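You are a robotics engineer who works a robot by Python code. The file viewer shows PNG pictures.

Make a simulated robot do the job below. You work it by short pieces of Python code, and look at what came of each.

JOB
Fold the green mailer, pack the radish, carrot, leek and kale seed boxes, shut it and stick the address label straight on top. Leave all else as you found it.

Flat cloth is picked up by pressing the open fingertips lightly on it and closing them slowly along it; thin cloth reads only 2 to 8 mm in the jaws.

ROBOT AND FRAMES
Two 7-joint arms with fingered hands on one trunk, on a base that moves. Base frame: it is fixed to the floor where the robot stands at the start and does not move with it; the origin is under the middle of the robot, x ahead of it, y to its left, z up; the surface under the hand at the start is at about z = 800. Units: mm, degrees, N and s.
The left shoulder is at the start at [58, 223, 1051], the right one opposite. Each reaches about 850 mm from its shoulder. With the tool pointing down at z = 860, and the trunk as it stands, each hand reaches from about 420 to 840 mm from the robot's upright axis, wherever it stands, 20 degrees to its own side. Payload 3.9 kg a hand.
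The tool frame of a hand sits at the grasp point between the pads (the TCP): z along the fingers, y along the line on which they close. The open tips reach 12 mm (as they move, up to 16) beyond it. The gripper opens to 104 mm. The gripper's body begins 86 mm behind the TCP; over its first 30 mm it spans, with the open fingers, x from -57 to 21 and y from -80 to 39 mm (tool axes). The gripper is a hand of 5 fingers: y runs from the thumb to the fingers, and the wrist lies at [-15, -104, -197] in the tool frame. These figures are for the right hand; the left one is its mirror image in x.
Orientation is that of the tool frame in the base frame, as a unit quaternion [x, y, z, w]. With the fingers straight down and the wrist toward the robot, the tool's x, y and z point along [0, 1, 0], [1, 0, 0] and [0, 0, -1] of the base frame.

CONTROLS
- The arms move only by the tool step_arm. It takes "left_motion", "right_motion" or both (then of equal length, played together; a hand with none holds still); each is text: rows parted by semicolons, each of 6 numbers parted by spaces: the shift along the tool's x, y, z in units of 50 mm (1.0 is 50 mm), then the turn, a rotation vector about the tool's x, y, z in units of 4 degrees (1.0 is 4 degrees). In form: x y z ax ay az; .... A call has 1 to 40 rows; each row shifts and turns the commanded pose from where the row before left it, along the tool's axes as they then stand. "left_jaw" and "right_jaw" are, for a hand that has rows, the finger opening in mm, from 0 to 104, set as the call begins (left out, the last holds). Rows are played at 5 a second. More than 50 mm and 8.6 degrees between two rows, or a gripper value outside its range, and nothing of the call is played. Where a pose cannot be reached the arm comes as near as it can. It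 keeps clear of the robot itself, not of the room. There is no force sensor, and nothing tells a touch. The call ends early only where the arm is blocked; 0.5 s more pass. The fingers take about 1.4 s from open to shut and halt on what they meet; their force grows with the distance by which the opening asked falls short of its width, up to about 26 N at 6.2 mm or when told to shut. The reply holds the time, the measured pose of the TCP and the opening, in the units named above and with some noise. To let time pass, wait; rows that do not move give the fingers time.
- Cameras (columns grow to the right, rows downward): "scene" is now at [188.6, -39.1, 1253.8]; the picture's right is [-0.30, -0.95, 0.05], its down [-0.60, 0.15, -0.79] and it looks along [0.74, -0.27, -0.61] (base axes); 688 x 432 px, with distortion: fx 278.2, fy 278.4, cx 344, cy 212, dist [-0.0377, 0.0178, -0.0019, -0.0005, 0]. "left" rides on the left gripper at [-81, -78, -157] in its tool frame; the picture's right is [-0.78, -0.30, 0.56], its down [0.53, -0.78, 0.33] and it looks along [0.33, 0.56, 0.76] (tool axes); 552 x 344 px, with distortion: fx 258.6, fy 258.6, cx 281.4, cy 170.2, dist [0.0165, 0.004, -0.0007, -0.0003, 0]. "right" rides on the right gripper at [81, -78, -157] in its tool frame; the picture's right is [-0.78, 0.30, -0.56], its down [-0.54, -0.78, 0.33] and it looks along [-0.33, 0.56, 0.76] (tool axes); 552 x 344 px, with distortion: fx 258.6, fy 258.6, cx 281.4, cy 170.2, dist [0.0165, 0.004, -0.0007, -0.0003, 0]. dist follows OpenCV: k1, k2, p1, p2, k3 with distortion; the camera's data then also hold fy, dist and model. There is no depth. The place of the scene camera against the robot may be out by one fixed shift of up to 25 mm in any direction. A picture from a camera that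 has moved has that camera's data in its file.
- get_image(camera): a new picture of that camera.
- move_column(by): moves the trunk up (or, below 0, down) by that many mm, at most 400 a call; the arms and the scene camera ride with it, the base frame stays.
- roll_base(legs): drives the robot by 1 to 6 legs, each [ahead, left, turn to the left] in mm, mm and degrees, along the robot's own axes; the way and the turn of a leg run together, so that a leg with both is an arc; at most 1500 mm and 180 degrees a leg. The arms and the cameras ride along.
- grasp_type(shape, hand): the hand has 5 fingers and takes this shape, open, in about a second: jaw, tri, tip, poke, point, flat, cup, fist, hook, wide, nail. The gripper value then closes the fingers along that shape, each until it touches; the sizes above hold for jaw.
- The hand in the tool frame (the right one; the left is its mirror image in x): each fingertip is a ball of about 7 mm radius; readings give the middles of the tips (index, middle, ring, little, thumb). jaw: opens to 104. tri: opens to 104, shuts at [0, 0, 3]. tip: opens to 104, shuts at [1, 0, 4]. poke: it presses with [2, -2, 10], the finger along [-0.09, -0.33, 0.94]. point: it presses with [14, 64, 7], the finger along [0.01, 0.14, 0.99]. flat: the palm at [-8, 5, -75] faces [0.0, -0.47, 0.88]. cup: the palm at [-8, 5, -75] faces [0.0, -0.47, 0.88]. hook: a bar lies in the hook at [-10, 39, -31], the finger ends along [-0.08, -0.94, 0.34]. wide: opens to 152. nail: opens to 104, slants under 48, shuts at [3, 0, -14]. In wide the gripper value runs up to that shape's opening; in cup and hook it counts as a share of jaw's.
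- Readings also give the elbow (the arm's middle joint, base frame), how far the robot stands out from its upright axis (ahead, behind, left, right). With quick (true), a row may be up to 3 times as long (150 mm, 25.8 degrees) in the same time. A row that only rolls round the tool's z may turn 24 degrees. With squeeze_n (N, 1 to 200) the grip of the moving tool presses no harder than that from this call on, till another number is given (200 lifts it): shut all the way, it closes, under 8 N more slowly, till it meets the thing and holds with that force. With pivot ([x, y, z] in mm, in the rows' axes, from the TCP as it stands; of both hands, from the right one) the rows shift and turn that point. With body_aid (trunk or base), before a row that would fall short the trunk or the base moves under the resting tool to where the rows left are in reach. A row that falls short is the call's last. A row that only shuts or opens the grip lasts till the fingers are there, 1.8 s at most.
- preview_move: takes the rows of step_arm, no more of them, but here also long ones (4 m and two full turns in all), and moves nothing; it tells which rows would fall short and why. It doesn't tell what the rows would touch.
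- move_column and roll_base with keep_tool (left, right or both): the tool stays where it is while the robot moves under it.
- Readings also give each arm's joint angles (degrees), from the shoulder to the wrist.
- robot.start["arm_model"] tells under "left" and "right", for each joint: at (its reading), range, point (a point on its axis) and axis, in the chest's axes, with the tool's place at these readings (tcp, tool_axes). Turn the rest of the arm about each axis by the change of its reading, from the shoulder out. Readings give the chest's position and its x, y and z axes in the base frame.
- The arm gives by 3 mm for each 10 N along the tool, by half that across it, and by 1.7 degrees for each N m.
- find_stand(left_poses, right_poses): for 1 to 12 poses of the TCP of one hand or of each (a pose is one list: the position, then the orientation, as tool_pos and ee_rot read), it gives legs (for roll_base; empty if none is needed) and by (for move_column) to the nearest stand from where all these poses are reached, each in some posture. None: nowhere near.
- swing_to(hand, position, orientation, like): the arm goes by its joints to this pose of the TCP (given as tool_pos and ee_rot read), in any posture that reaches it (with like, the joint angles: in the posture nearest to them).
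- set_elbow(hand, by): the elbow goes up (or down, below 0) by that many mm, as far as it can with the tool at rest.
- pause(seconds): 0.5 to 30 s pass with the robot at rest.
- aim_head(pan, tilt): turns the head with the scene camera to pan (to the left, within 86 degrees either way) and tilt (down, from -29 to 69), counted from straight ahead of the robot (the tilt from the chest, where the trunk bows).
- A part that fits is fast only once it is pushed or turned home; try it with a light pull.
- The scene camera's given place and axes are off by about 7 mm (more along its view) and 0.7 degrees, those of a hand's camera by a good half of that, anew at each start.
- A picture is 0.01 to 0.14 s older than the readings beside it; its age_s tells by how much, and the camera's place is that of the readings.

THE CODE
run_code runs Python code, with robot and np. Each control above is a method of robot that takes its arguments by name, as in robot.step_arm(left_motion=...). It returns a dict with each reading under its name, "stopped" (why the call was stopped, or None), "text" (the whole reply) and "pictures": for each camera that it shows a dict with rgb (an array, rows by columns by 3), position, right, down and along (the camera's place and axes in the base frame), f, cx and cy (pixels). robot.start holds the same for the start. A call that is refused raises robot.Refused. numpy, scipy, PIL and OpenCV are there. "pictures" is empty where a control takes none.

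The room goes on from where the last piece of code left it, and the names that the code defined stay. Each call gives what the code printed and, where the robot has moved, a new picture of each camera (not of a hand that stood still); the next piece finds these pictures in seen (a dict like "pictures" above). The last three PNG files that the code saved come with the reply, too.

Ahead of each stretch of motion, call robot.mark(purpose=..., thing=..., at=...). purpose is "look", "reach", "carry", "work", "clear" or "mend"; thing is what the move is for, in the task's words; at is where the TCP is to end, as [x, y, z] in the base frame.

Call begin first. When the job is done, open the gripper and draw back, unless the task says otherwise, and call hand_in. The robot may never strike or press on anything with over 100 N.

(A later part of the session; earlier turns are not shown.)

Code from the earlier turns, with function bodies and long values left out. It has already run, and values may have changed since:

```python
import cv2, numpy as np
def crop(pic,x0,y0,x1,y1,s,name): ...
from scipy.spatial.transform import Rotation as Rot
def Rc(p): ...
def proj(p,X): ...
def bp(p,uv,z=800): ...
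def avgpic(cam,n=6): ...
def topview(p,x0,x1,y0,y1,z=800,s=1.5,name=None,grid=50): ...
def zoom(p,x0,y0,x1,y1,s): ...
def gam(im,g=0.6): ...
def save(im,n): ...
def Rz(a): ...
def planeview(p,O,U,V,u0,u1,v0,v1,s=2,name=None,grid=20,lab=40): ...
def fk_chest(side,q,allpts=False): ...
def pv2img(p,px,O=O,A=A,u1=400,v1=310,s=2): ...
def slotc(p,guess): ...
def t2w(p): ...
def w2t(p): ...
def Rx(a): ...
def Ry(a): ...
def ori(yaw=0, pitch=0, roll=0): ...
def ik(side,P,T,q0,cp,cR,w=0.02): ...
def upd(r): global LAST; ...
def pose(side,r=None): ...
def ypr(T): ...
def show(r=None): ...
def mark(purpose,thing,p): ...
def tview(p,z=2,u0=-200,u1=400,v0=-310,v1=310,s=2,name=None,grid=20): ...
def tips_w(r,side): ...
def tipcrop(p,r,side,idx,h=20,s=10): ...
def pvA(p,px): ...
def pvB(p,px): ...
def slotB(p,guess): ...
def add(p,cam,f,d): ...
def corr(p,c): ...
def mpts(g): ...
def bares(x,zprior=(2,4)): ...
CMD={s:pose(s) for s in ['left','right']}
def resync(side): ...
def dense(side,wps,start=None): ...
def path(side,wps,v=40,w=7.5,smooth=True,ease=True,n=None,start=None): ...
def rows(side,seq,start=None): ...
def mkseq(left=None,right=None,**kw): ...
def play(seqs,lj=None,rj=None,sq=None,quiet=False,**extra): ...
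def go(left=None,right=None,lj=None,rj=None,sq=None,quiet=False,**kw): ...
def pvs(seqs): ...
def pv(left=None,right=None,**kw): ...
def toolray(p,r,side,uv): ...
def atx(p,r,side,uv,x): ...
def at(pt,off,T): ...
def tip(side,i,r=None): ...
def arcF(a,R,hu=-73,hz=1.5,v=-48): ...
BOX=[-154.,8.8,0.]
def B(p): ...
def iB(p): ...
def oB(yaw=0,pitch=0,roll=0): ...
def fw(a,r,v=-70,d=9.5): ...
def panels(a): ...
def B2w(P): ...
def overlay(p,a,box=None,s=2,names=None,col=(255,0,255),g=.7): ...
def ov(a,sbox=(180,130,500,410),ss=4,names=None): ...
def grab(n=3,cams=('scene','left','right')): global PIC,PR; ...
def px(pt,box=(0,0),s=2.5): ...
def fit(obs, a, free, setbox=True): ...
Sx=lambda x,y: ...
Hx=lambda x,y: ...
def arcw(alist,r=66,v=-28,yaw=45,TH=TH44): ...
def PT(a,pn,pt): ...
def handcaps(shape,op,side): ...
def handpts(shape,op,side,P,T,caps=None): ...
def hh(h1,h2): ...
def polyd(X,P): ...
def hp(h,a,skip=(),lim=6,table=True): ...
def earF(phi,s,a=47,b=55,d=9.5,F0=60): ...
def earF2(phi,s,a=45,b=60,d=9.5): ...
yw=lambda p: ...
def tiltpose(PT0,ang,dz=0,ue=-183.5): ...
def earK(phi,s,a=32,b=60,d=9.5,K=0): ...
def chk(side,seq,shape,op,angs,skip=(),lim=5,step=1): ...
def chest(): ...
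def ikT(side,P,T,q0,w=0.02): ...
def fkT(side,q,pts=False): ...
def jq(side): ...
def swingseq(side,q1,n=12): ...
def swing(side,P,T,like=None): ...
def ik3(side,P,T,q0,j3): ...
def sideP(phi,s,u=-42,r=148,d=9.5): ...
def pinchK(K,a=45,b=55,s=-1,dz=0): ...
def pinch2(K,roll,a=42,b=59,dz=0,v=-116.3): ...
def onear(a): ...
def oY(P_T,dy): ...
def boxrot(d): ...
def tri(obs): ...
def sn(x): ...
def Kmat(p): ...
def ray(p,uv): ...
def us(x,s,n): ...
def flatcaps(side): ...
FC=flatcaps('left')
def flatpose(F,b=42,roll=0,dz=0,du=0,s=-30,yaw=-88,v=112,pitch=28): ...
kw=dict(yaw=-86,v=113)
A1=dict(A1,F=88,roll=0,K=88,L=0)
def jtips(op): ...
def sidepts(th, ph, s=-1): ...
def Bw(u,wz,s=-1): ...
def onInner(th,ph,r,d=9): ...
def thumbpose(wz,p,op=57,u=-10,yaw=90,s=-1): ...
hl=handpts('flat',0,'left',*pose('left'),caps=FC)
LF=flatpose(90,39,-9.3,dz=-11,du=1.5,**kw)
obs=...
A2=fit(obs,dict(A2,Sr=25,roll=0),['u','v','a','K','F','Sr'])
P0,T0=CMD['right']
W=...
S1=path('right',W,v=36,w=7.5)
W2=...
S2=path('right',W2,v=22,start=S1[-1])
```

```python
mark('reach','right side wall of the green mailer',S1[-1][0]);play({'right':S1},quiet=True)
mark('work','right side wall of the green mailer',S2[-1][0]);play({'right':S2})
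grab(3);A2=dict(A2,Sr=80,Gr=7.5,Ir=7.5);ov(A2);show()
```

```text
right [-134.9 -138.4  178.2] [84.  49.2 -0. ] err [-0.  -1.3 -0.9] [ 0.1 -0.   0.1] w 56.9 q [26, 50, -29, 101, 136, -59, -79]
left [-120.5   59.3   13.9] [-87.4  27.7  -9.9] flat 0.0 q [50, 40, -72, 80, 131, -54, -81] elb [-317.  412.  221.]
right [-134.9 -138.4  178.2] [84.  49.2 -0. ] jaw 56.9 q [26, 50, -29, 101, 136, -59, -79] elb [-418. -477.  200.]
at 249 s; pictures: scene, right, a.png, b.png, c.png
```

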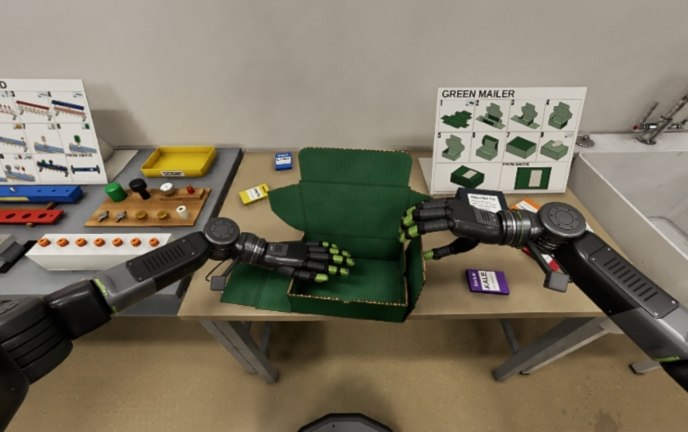

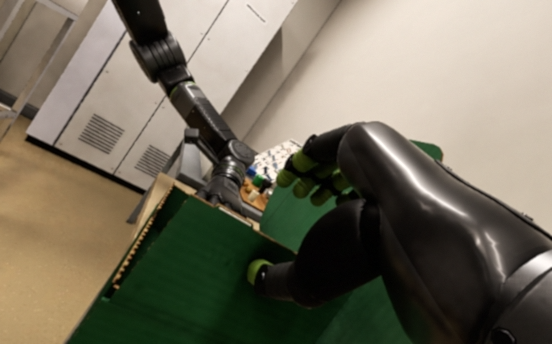

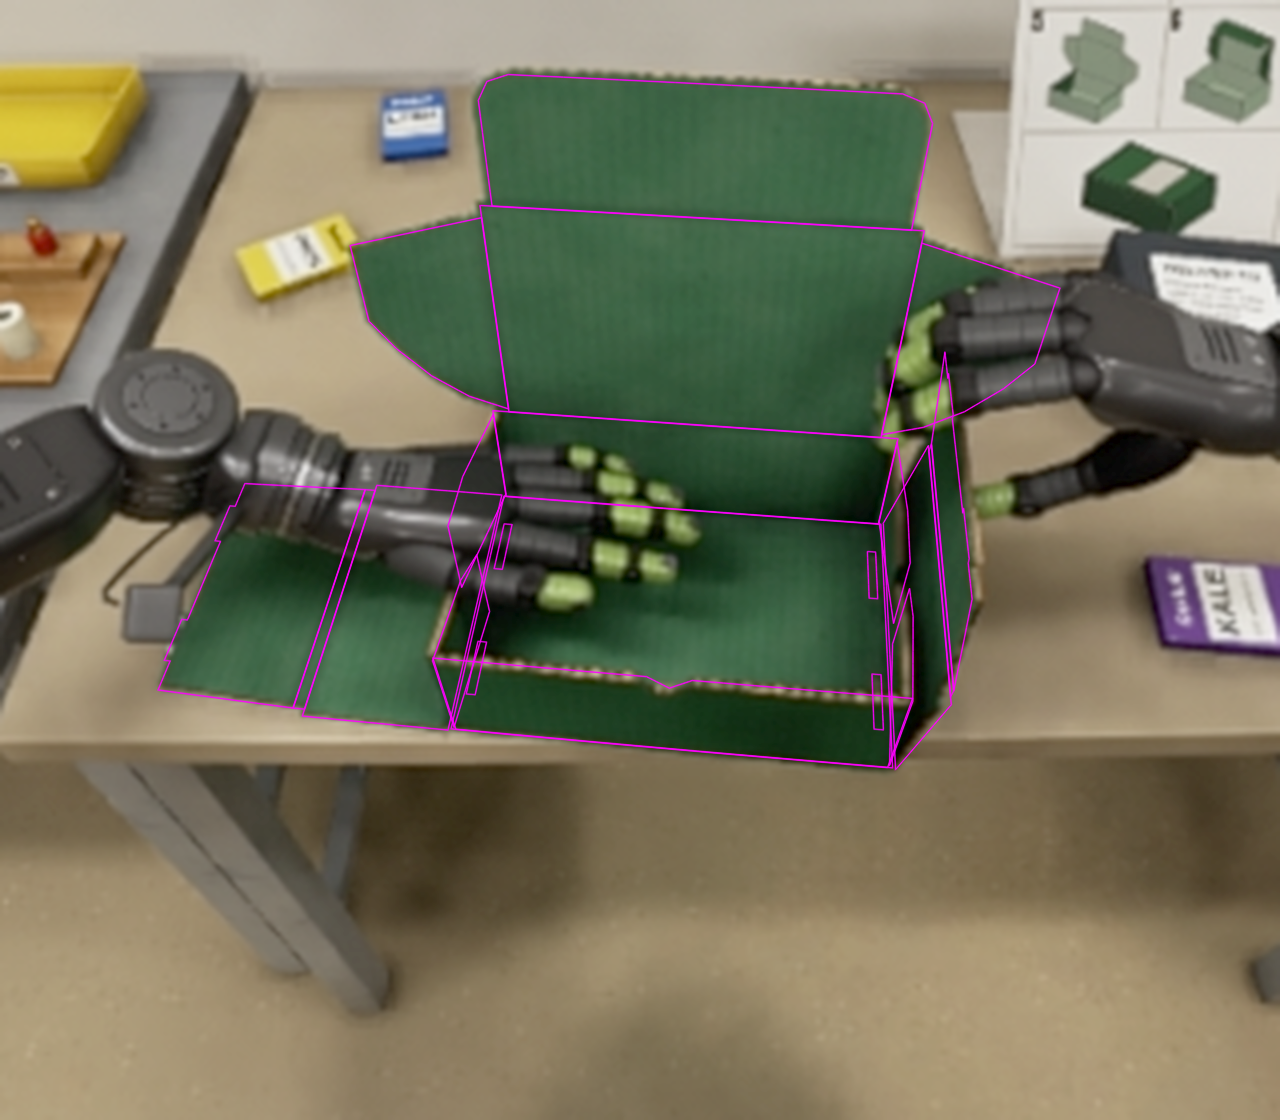

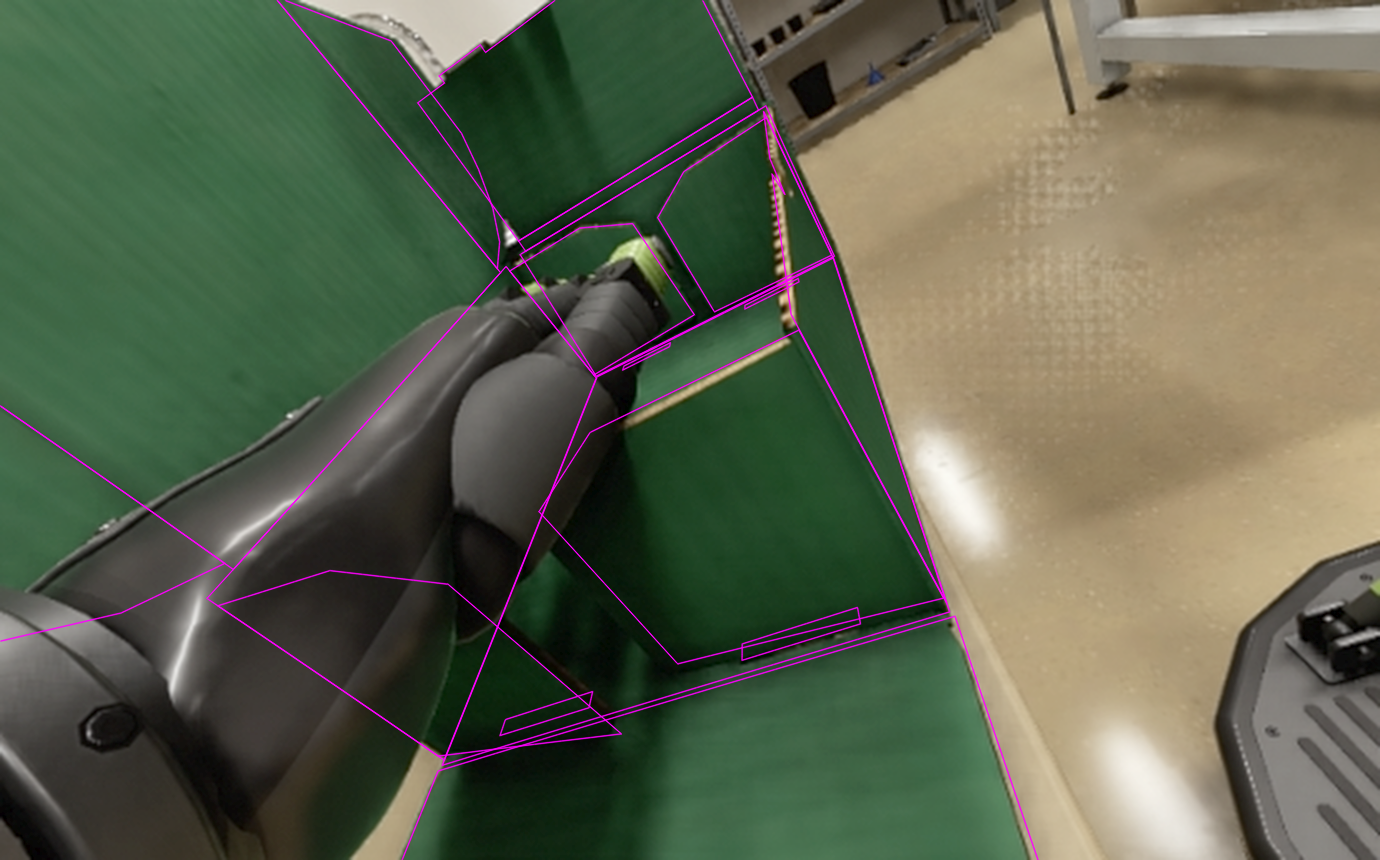

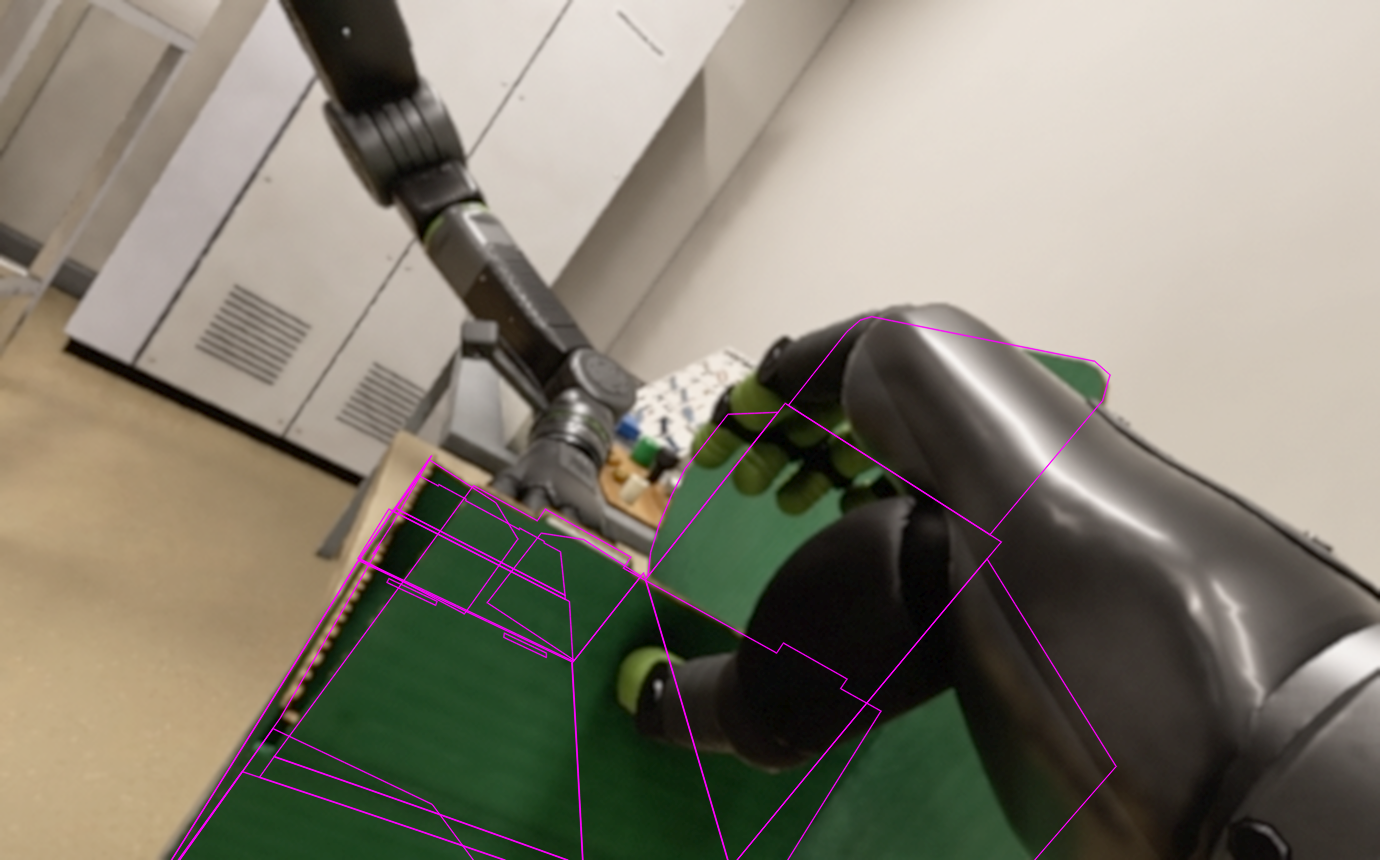

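```python
W=[thumbpose(onInner(th,ph,63),48) for th,ph in ((88,20),(91,32),(91,46),(91,62))]
mark('work','right inner wall of the green mailer',W[-1][0]);go(None,W,v=13)
grab(3);A2=dict(A2,Sr=91,Gr=31,Ir=31,eFr=91,eKr=91);ov(A2);show()
```

```text
right [-126.3  -63.1  153.6] [84.1 47.9 -0.2] err [ 0.6 -1.   0.5] [-0.1 -0.1  0. ] w 55.3 q [30, 42, -38, 101, 127, -51, -75]
left [-120.8   59.8   12.9] [-87.4  27.7  -9.9] flat 0.0 q [50, 40, -72, 80, 131, -54, -81] elb [-320.  411.  222.]
right [-126.3  -63.1  153.6] [84.1 47.9 -0.2] jaw 55.3 q [30, 42, -38, 101, 127, -51, -75] elb [-391. -436.  182.]
at 251 s; pictures: scene, right, a.png, b.png, c.png
```

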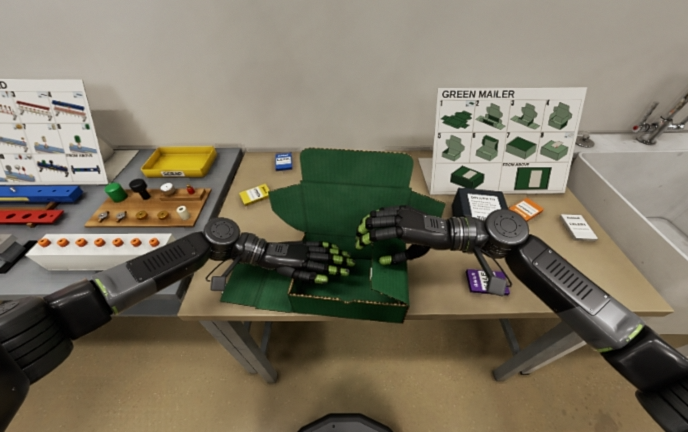

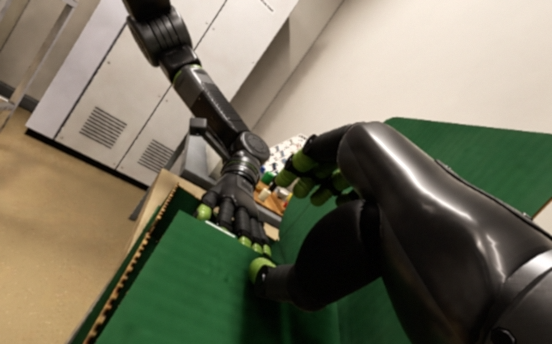

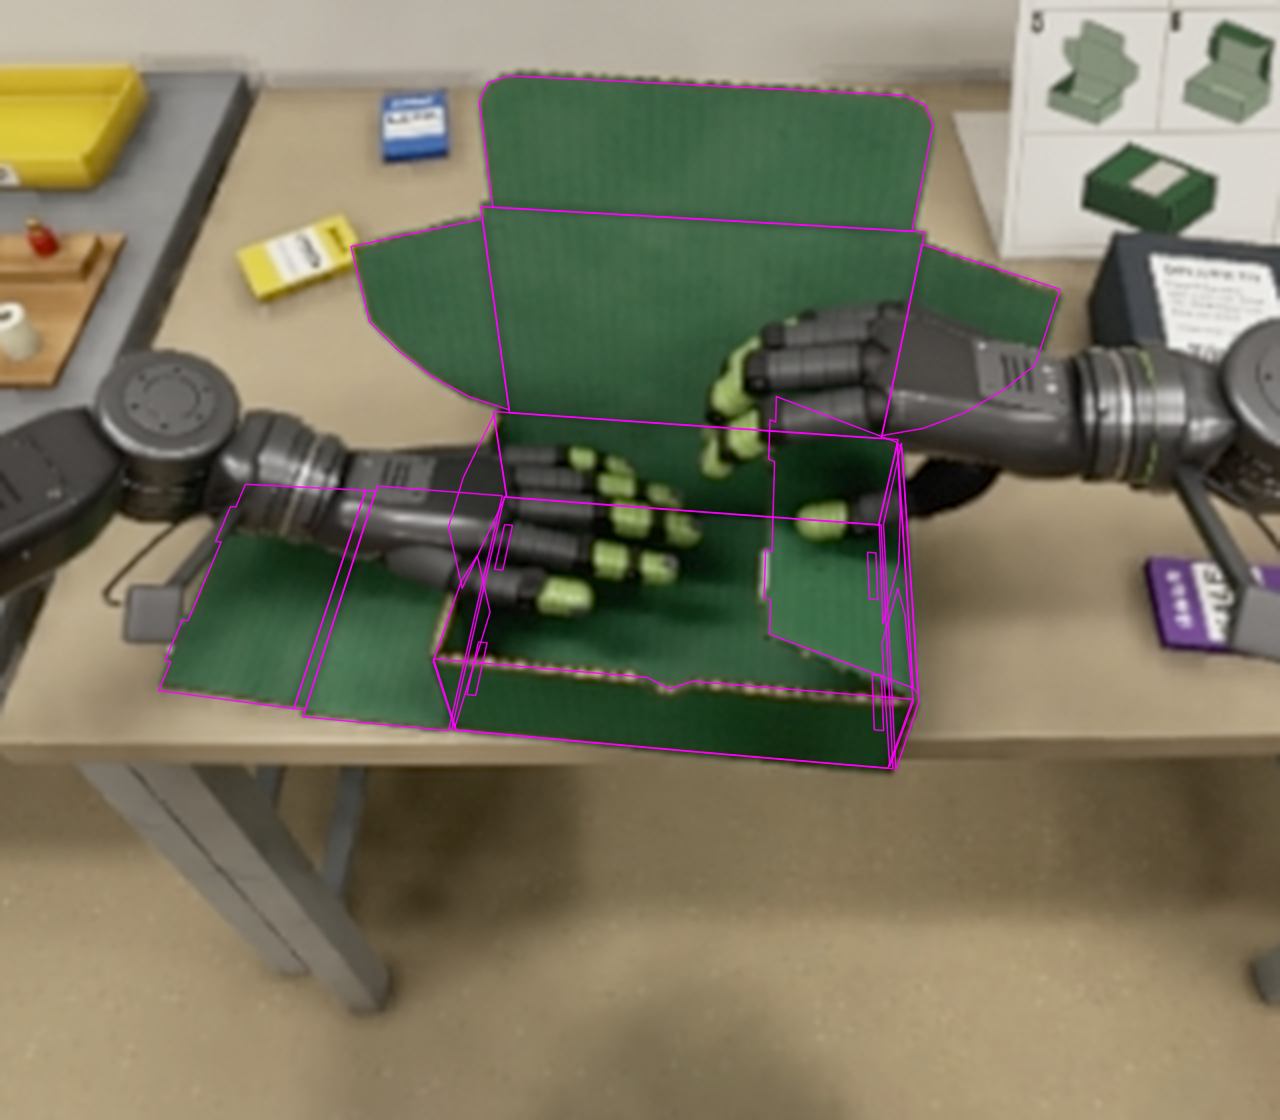

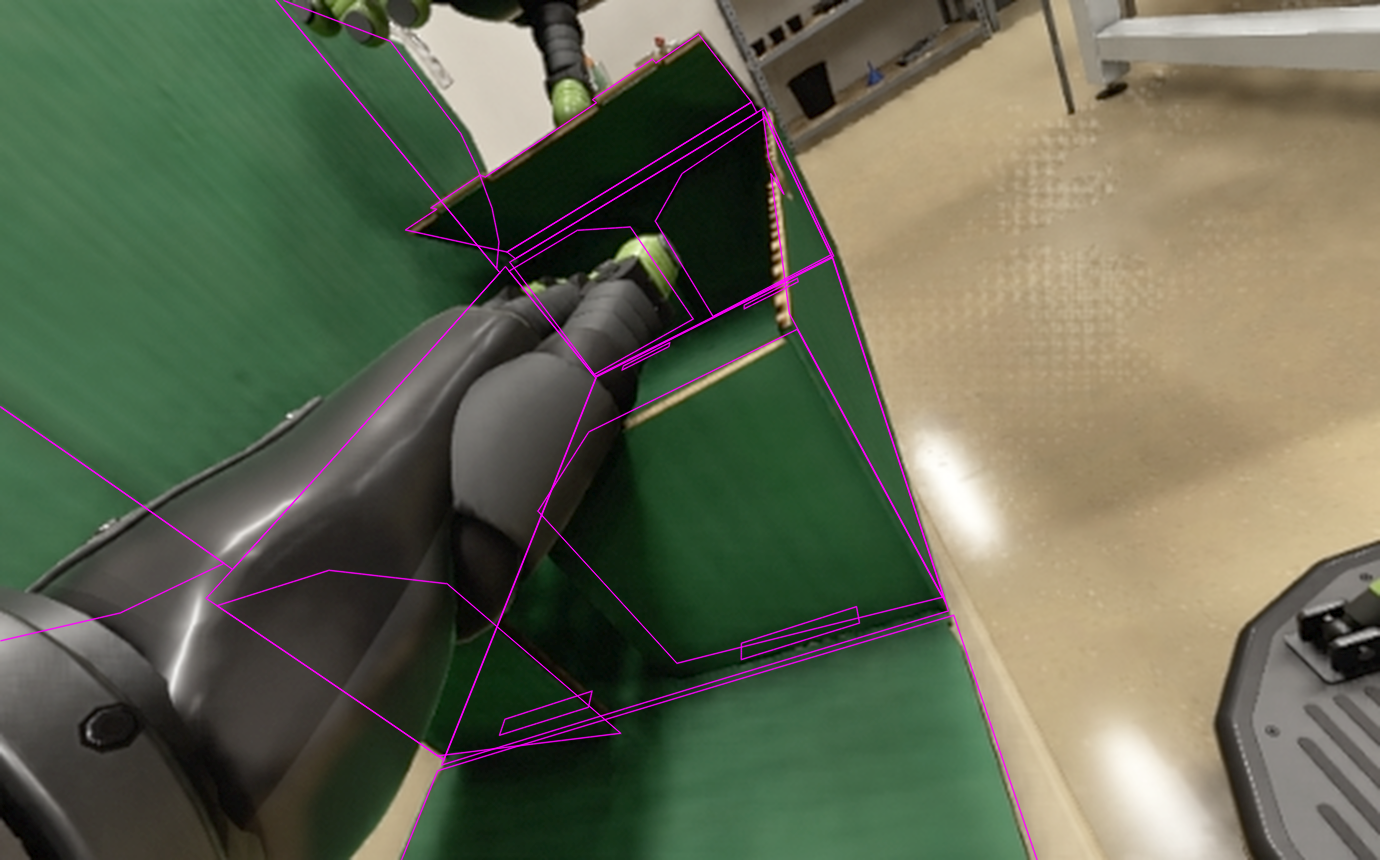

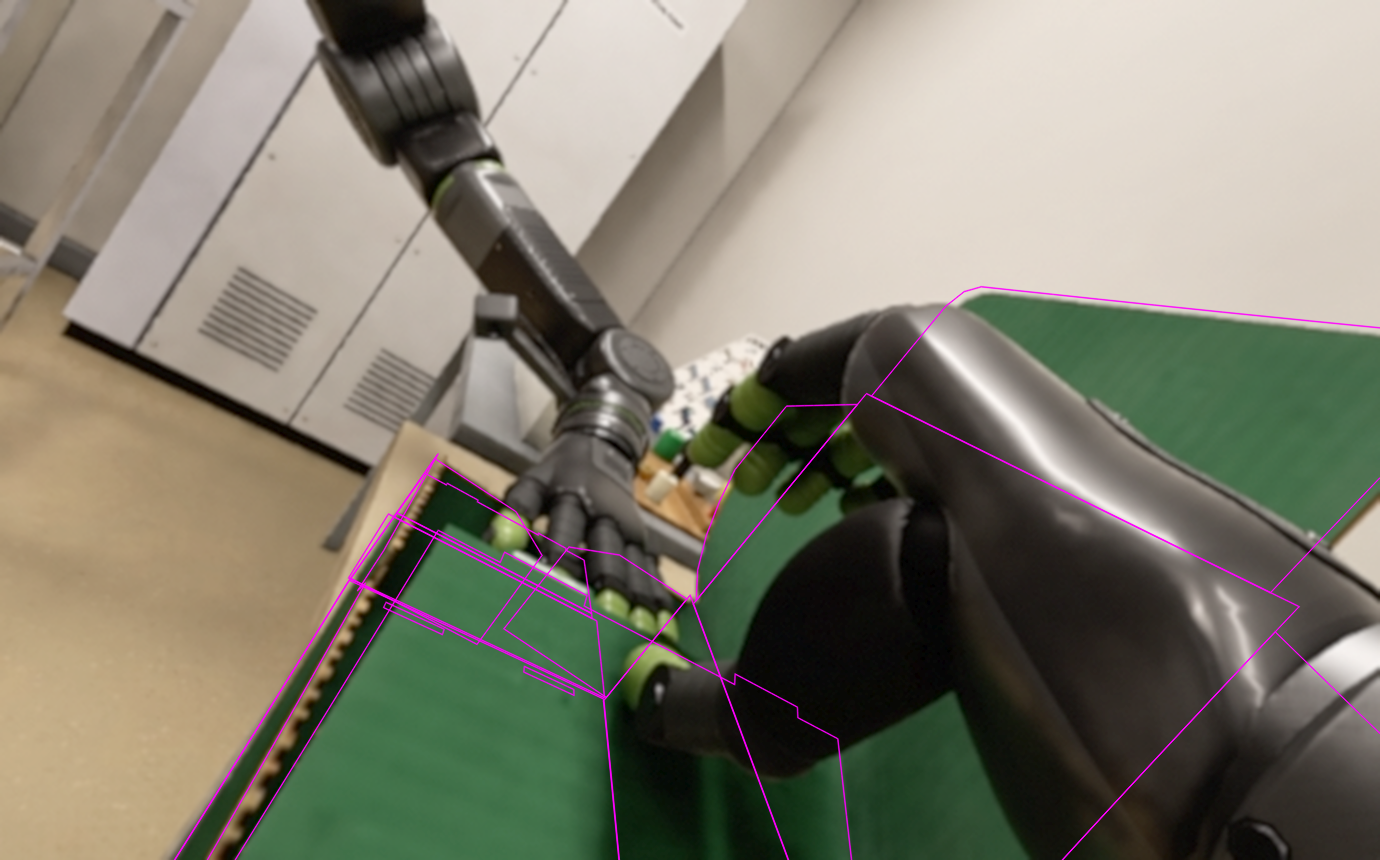

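```python
def about(PT_,c,axis,ang):
    R=Rot.from_rotvec(np.array(axis,float)*np.radians(ang)).as_matrix();return (c+R@(PT_[0]-c),R@PT_[1])
ax=Rz(-86+BOX[2])@[1,0,0]
LF2=about(LF,B([38,120,80]),ax,-1.3);print((LF2[0]+LF2[1]@us(-26,-30,-66)-LF[0]-LF[1]@us(-26,-30,-66)).round(1))
def twopose(ph,zt,op=57,u=-10,s=-1,th=91,dt=9.3,df=8.2,yaw=90):
    # thumb on the outer wall at height zt, fingertips on the inner wall
    t=np.array([dt-np.sin(np.radians(th-90))*zt,zt]);Dd=op+14.9
    o,i,e,n=sidepts(th,ph);c=i+df*n-t;bq=c@e;r=-bq+np.sqrt(bq*bq-c@c+Dd*Dd);f=i+df*n+r*e
    p=np.degrees(np.arctan2(f[1]-t[1],t[0]-f[0]))+1.3
    twopose.r=r;twopose.p=p
    return thumbpose(t,p,op,u,yaw,s)
hl=handpts('flat',0,'left',*pose('left'),caps=FC);q=jq('right')
for ph,zt in ((50,72),(65,70),(80,67),(95,63),(110,58),(125,53),(138,47)):
    P,T=twopose(ph,zt);h=handpts('jaw',57,'right',P,T);a=dict(A2,Sr=91,Gr=ph/2,Ir=ph/2)
    q,e=ik3('right',P,T,q,-45)
    print(ph,'r',round(twopose.r),'p',round(twopose.p),iB(P).round(),hp(h,a,lim=6),hh(hl,h),q.round())
```

```text
[-0.   0.   1.7]
50 r 51 p 51 [ -10. -107.  102.] {('thT', 'eFr'): 4, ('thT', 'Sr'): 0, ('thT', 'Gr'): 5, ('idxT', 'Ir'): 0, ('midT', 'Ir'): 0, ('ringT', 'Ir'): 4} (84, 'midT', 'midT') [ 29.  51. -45.  91. 148. -56. -99.]
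65 r 50 p 41 [ -10. -102.   95.] {('thT', 'eFr'): 4, ('thT', 'Sr'): 0, ('idxT', 'Ir'): 0, ('midT', 'Ir'): 0, ('ringT', 'Ir'): 4} (71, 'midT', 'midT') [ 31.  51. -45.  96. 134. -53. -86.]
80 r 50 p 32 [-10. -98.  88.] {('thT', 'eFr'): 3, ('thT', 'Sr'): 0, ('idxT', 'Ir'): 0, ('midT', 'Ir'): 0, ('ringT', 'Ir'): 4} (59, 'midT', 'midT') [ 33.  50. -45.  99. 120. -53. -73.]
95 r 52 p 23 [-10. -95.  79.] {('thT', 'eFr'): 4, ('thT', 'Sr'): 0, ('idxT', 'Ir'): 0, ('midT', 'Ir'): 0, ('ringT', 'Ir'): 4} (50, 'midT', 'midT') [ 36.  48. -45. 102. 106. -56. -61.]
110 r 56 p 14 [-10. -93.  69.] {('thT', 'eFr'): 4, ('thT', 'Sr'): 0, ('idxT', 'Ir'): 0, ('midT', 'Ir'): 0, ('ringT', 'Ir'): 4} (44, 'midT', 'midT') [ 37.  45. -45. 103.  93. -62. -50.]
125 r 64 p 3 [-10. -92.  57.] {('thT', 'eFr'): 4, ('th', 'Sr'): 4, ('thT', 'Sr'): 0, ('th', 'Gr'): 5, ('idxT', 'Ir'): 0, ('midT', 'Ir'): 0, ('ringT', 'Ir'): 3} (36, 'midT', 'mid') [ 39.  39. -45. 104.  79. -72. -41.]
138 r 74 p -9 [-10. -92.  44.] {('th', 'eFr'): 4, ('thT', 'eFr'): 4, ('th', 'Sr'): -2, ('thT', 'Sr'): 0, ('th', 'Gr'): -2, ('thT', 'Gr'): 5, ('idxT', 'Ir'): 0, ('th', 'Ir'): 4, ('midT', 'Ir'): 0, ('ringT', 'Ir'): 3} (28, 'midT', 'ring') [ 40.  33. -45. 103.  67. -84. -35.]
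at 251 s; pictures: none, as the robot has not moved
```

```python
S1=path('right',[thumbpose(onInner(91,ph,63),47) for ph in (75,88,100)],v=14)
W2=[thumbpose(onInner(91,ph,r,d),p) for ph,r,d,p in ((84,52,9.5,49),(69,36,10,52),(56,17,10,54))]+[thumbpose([4,95],54),thumbpose([9,85],53),twopose(52,72)]
S2=path('right',W2,v=16,start=S1[-1])
S3=path('right',[twopose(65,70),twopose(80,67)],v=10,w=6,start=S2[-1])
pvs({'right':S1+S2+S3})
mark('work','right inner wall of the green mailer',S3[-1][0])
play({'right':S1+S2+S3,'left':[LF2]})
grab(3);A2=dict(A2,Sr=91,Gr=40,Ir=40,F=89.5);ov(A2);show()
```

```text
19 rows: every row is in reach
right fingertips at the last pose, as now bent (base frame): [[469.0, -123.0, 903.0], [485.0, -130.0, 903.0], [499.0, -138.0, 907.0], [511.0, -149.0, 919.0], [450.0, -182.0, 867.0]]
right [-131.1 -121.7  108.3] [84.1 31.3 -0.5] err [ 1.9 -2.  20.3] [-0.4 -0.4 -0.1] w 62.3 q [34, 50, -42, 101, 118, -54, -69]
left [-124.2   61.3   14.4] [-87.   27.3 -11.1] err [-0.4 -0.1  4.6] [ 0.2 -0.7 -0.2] w 0.0 q [51, 40, -72, 79, 131, -55, -80]
left [-124.2   61.3   14.4] [-87.   27.3 -11.1] flat 0.0 q [51, 40, -72, 79, 131, -55, -80] elb [-317.  412.  222.]
right [-131.1 -121.7  108.3] [84.1 31.3 -0.5] jaw 62.3 q [34, 50, -42, 101, 118, -54, -69] elb [-398. -475.  215.]
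at 256 s; pictures: scene, right, left, a.png, b.png, c.png
```

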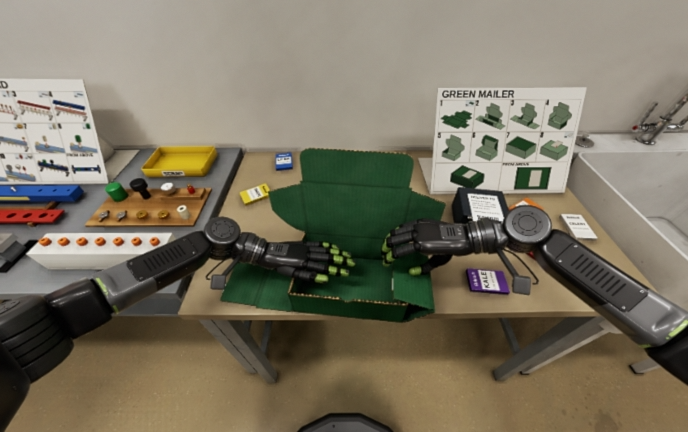

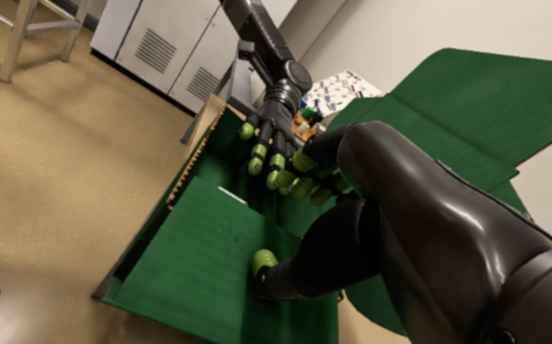

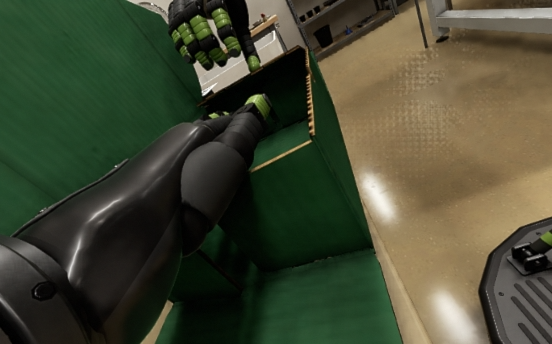

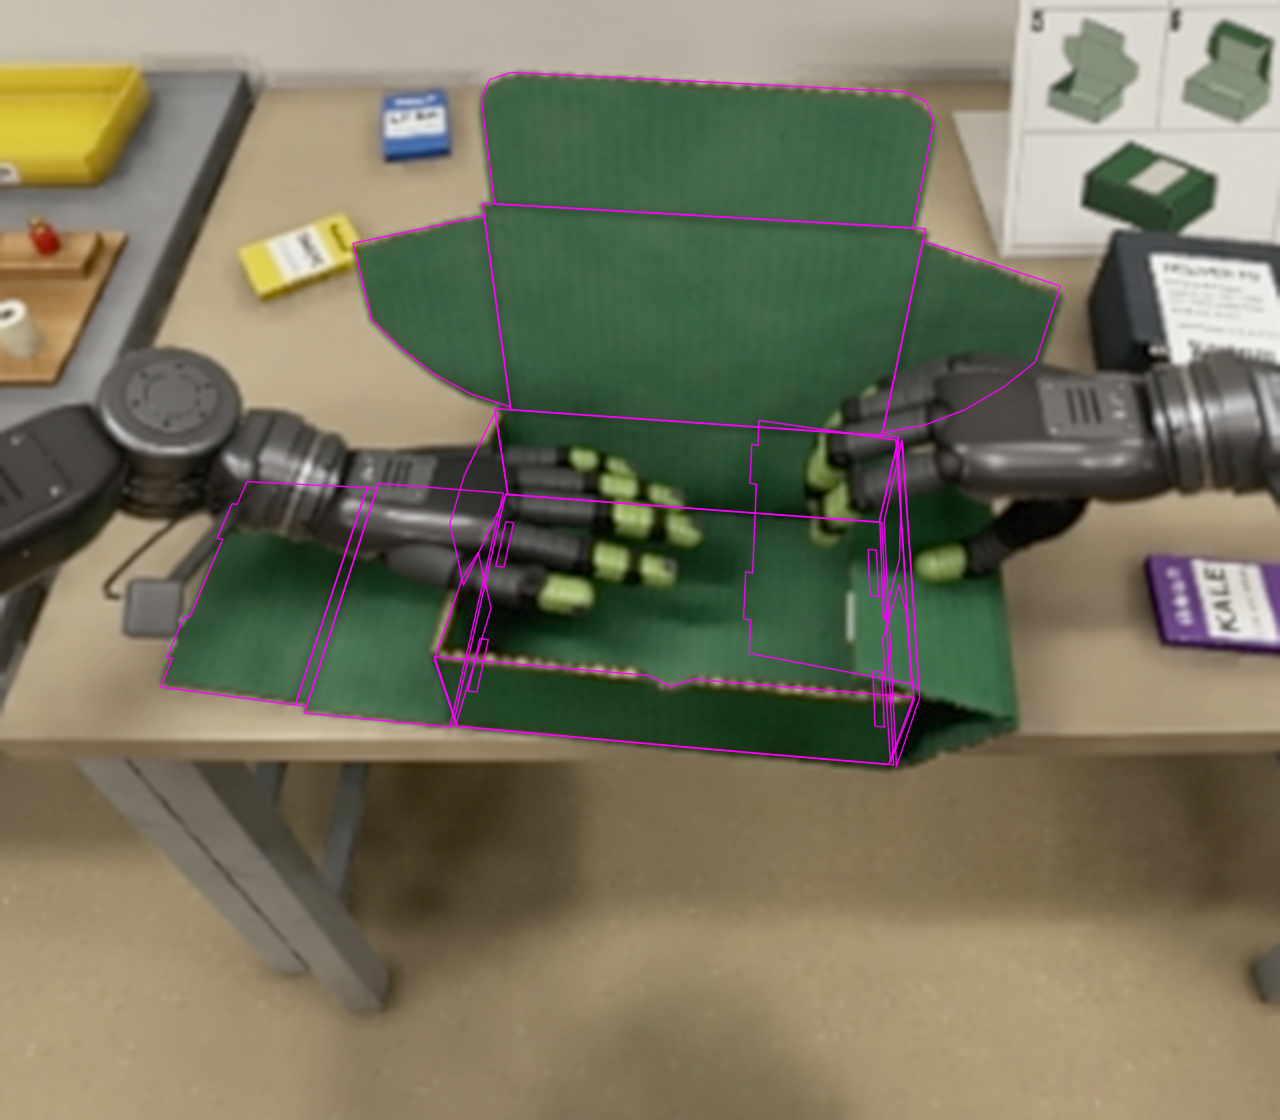

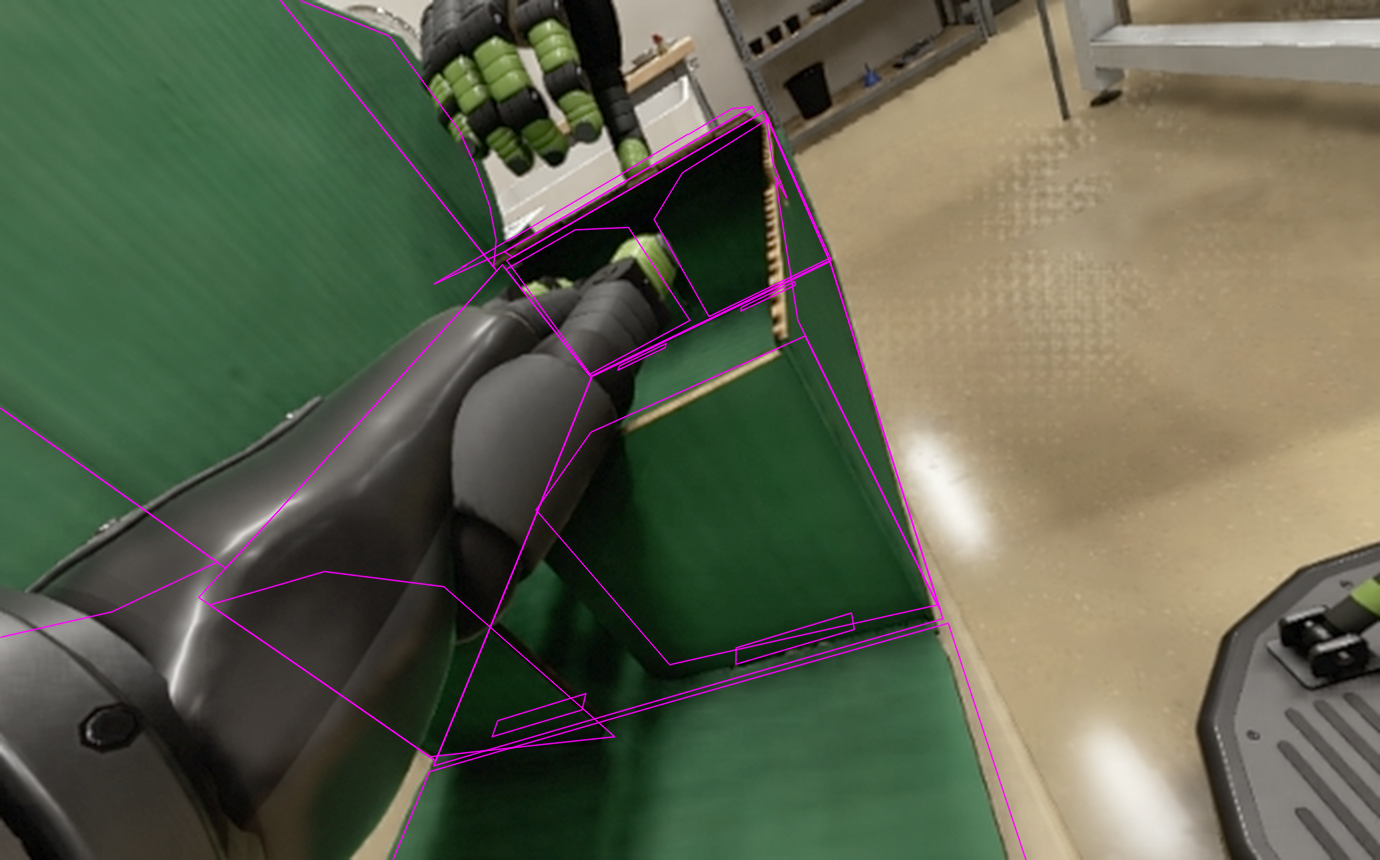

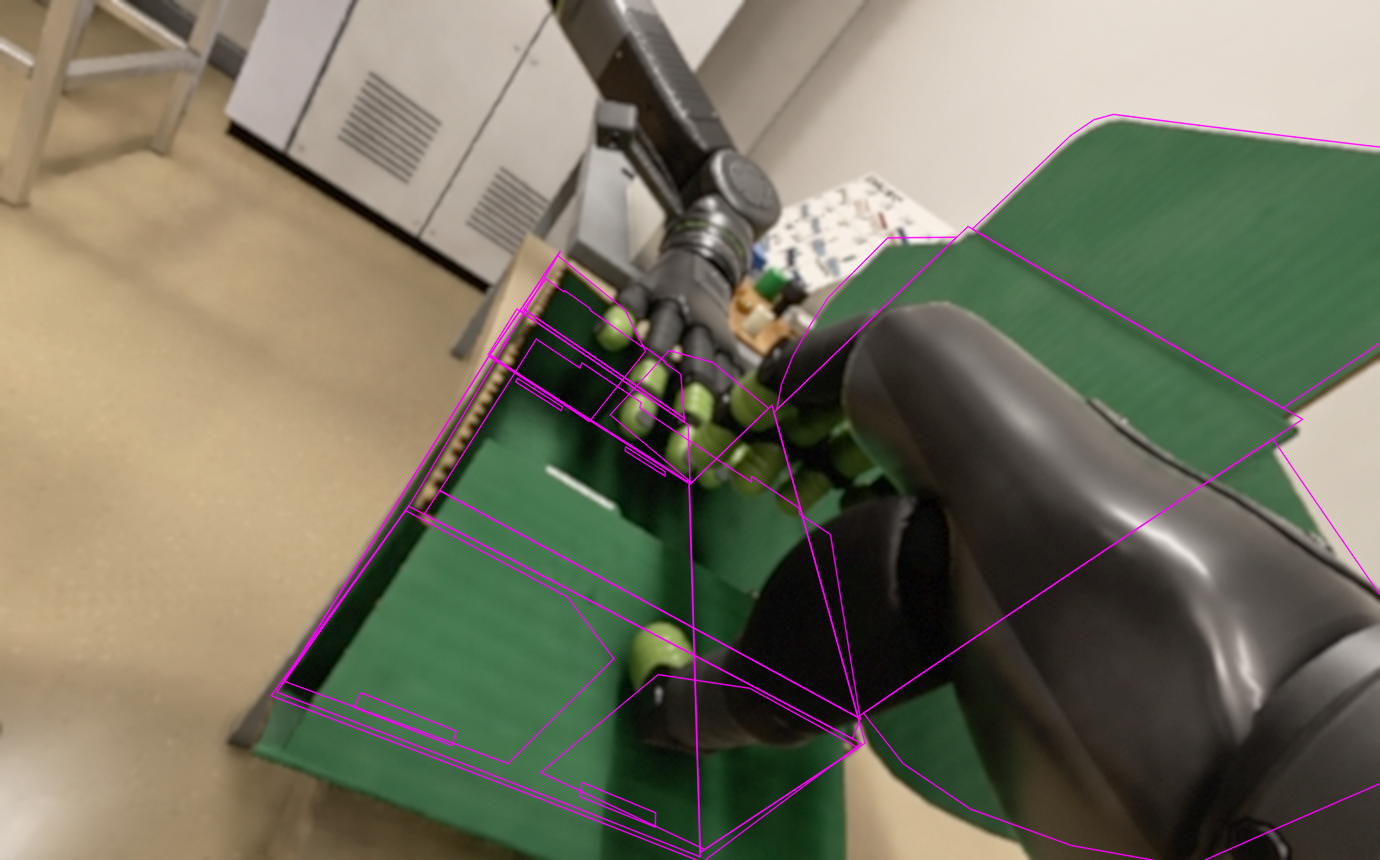

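```python
obs=[('scene','Sr',(-77.3,-200.5),Sx(1018,722)),('right','Sr',(-77.3,-200.5),Hx(256,750)),('scene','Ir',(-70.6,-285.5),Sx(857,672)),('right','Ir',(-70.6,-285.5),Hx(487,437)),('right','Ir',(-40,-289),Hx(580,486))]
A2=fit(obs,dict(A2,Sr=48,Gr=58,Ir=58),['Sr','Gr','Ir'])
t=iB(tip('right',4));print('thumb w,z',-t[1]-119.5,t[2]);o,i,e,n=sidepts(A2['Sr'],A2['Gr']+A2['Ir']);x=np.array([-t[1]-119.5,t[2]])-i;print(o,i,'r',x@e,'d',x@n)
P,T=pose('right');print([(T.T@(tip('right',k)-P)).round(1).tolist() for k in range(5)])
```

```text
{'Sr': 51.3, 'Gr': 89.2, 'Ir': 23.5} res [ 0.9 -0.  -0.9 -0.7  0.9 -0.2 -2.1 -0.2 -0.4 -1.3]
thumb w,z 5.271953405052528 89.30812921881386
[50.6037581  64.74760601] [48.62885854 70.94032526] r 46.73633051697223 d 5.736972639335005
[[6.4, 35.4, 3.7], [-10.8, 34.6, 4.2], [-26.5, 35.8, -0.9], [-42.7, 38.6, -13.3], [2.3, -31.1, 3.3]]
at 256 s; pictures: none, as the robot has not moved
```

```python
W=[thumbpose([5,92],33),thumbpose([19,104],38),thumbpose([34,112],44),thumbpose([54,116],49),thumbpose([88,120],50),thumbpose([118,110],50),thumbpose([124,82],50)]
S1=path('right',W,v=22,w=6);pvs({'right':S1})
mark('mend','right inner wall of the green mailer',S1[-1][0]);play({'right':S1})
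grab(3);A2=dict(A2,Sr=45,Gr=32,Ir=26);ov(A2);show()
```

```text
11 rows: every row is in reach
right fingertips at the last pose, as now bent (base frame): [[416.0, -243.0, 935.0], [432.0, -249.0, 935.0], [445.0, -258.0, 938.0], [457.0, -273.0, 948.0], [403.0, -285.0, 888.0]]
right [-146.  -244.7  111.1] [84.1 49.9 -0.3] err [ 0.1 -1.7 -0.1] [-0.2 -0.2 -0.1] w 56.5 q [17, 54, -22, 84, 144, -76, -96]
left [-122.1   59.5   13.7] [-86.8  27.3 -10.8] flat 0.0 q [51, 40, -72, 80, 131, -55, -80] elb [-317.  411.  224.]
right [-146.  -244.7  111.1] [84.1 49.9 -0.3] jaw 56.5 q [17, 54, -22, 84, 144, -76, -96] elb [-455. -487.  205.]
at 258 s; pictures: scene, right, a.png, b.png, c.png
```

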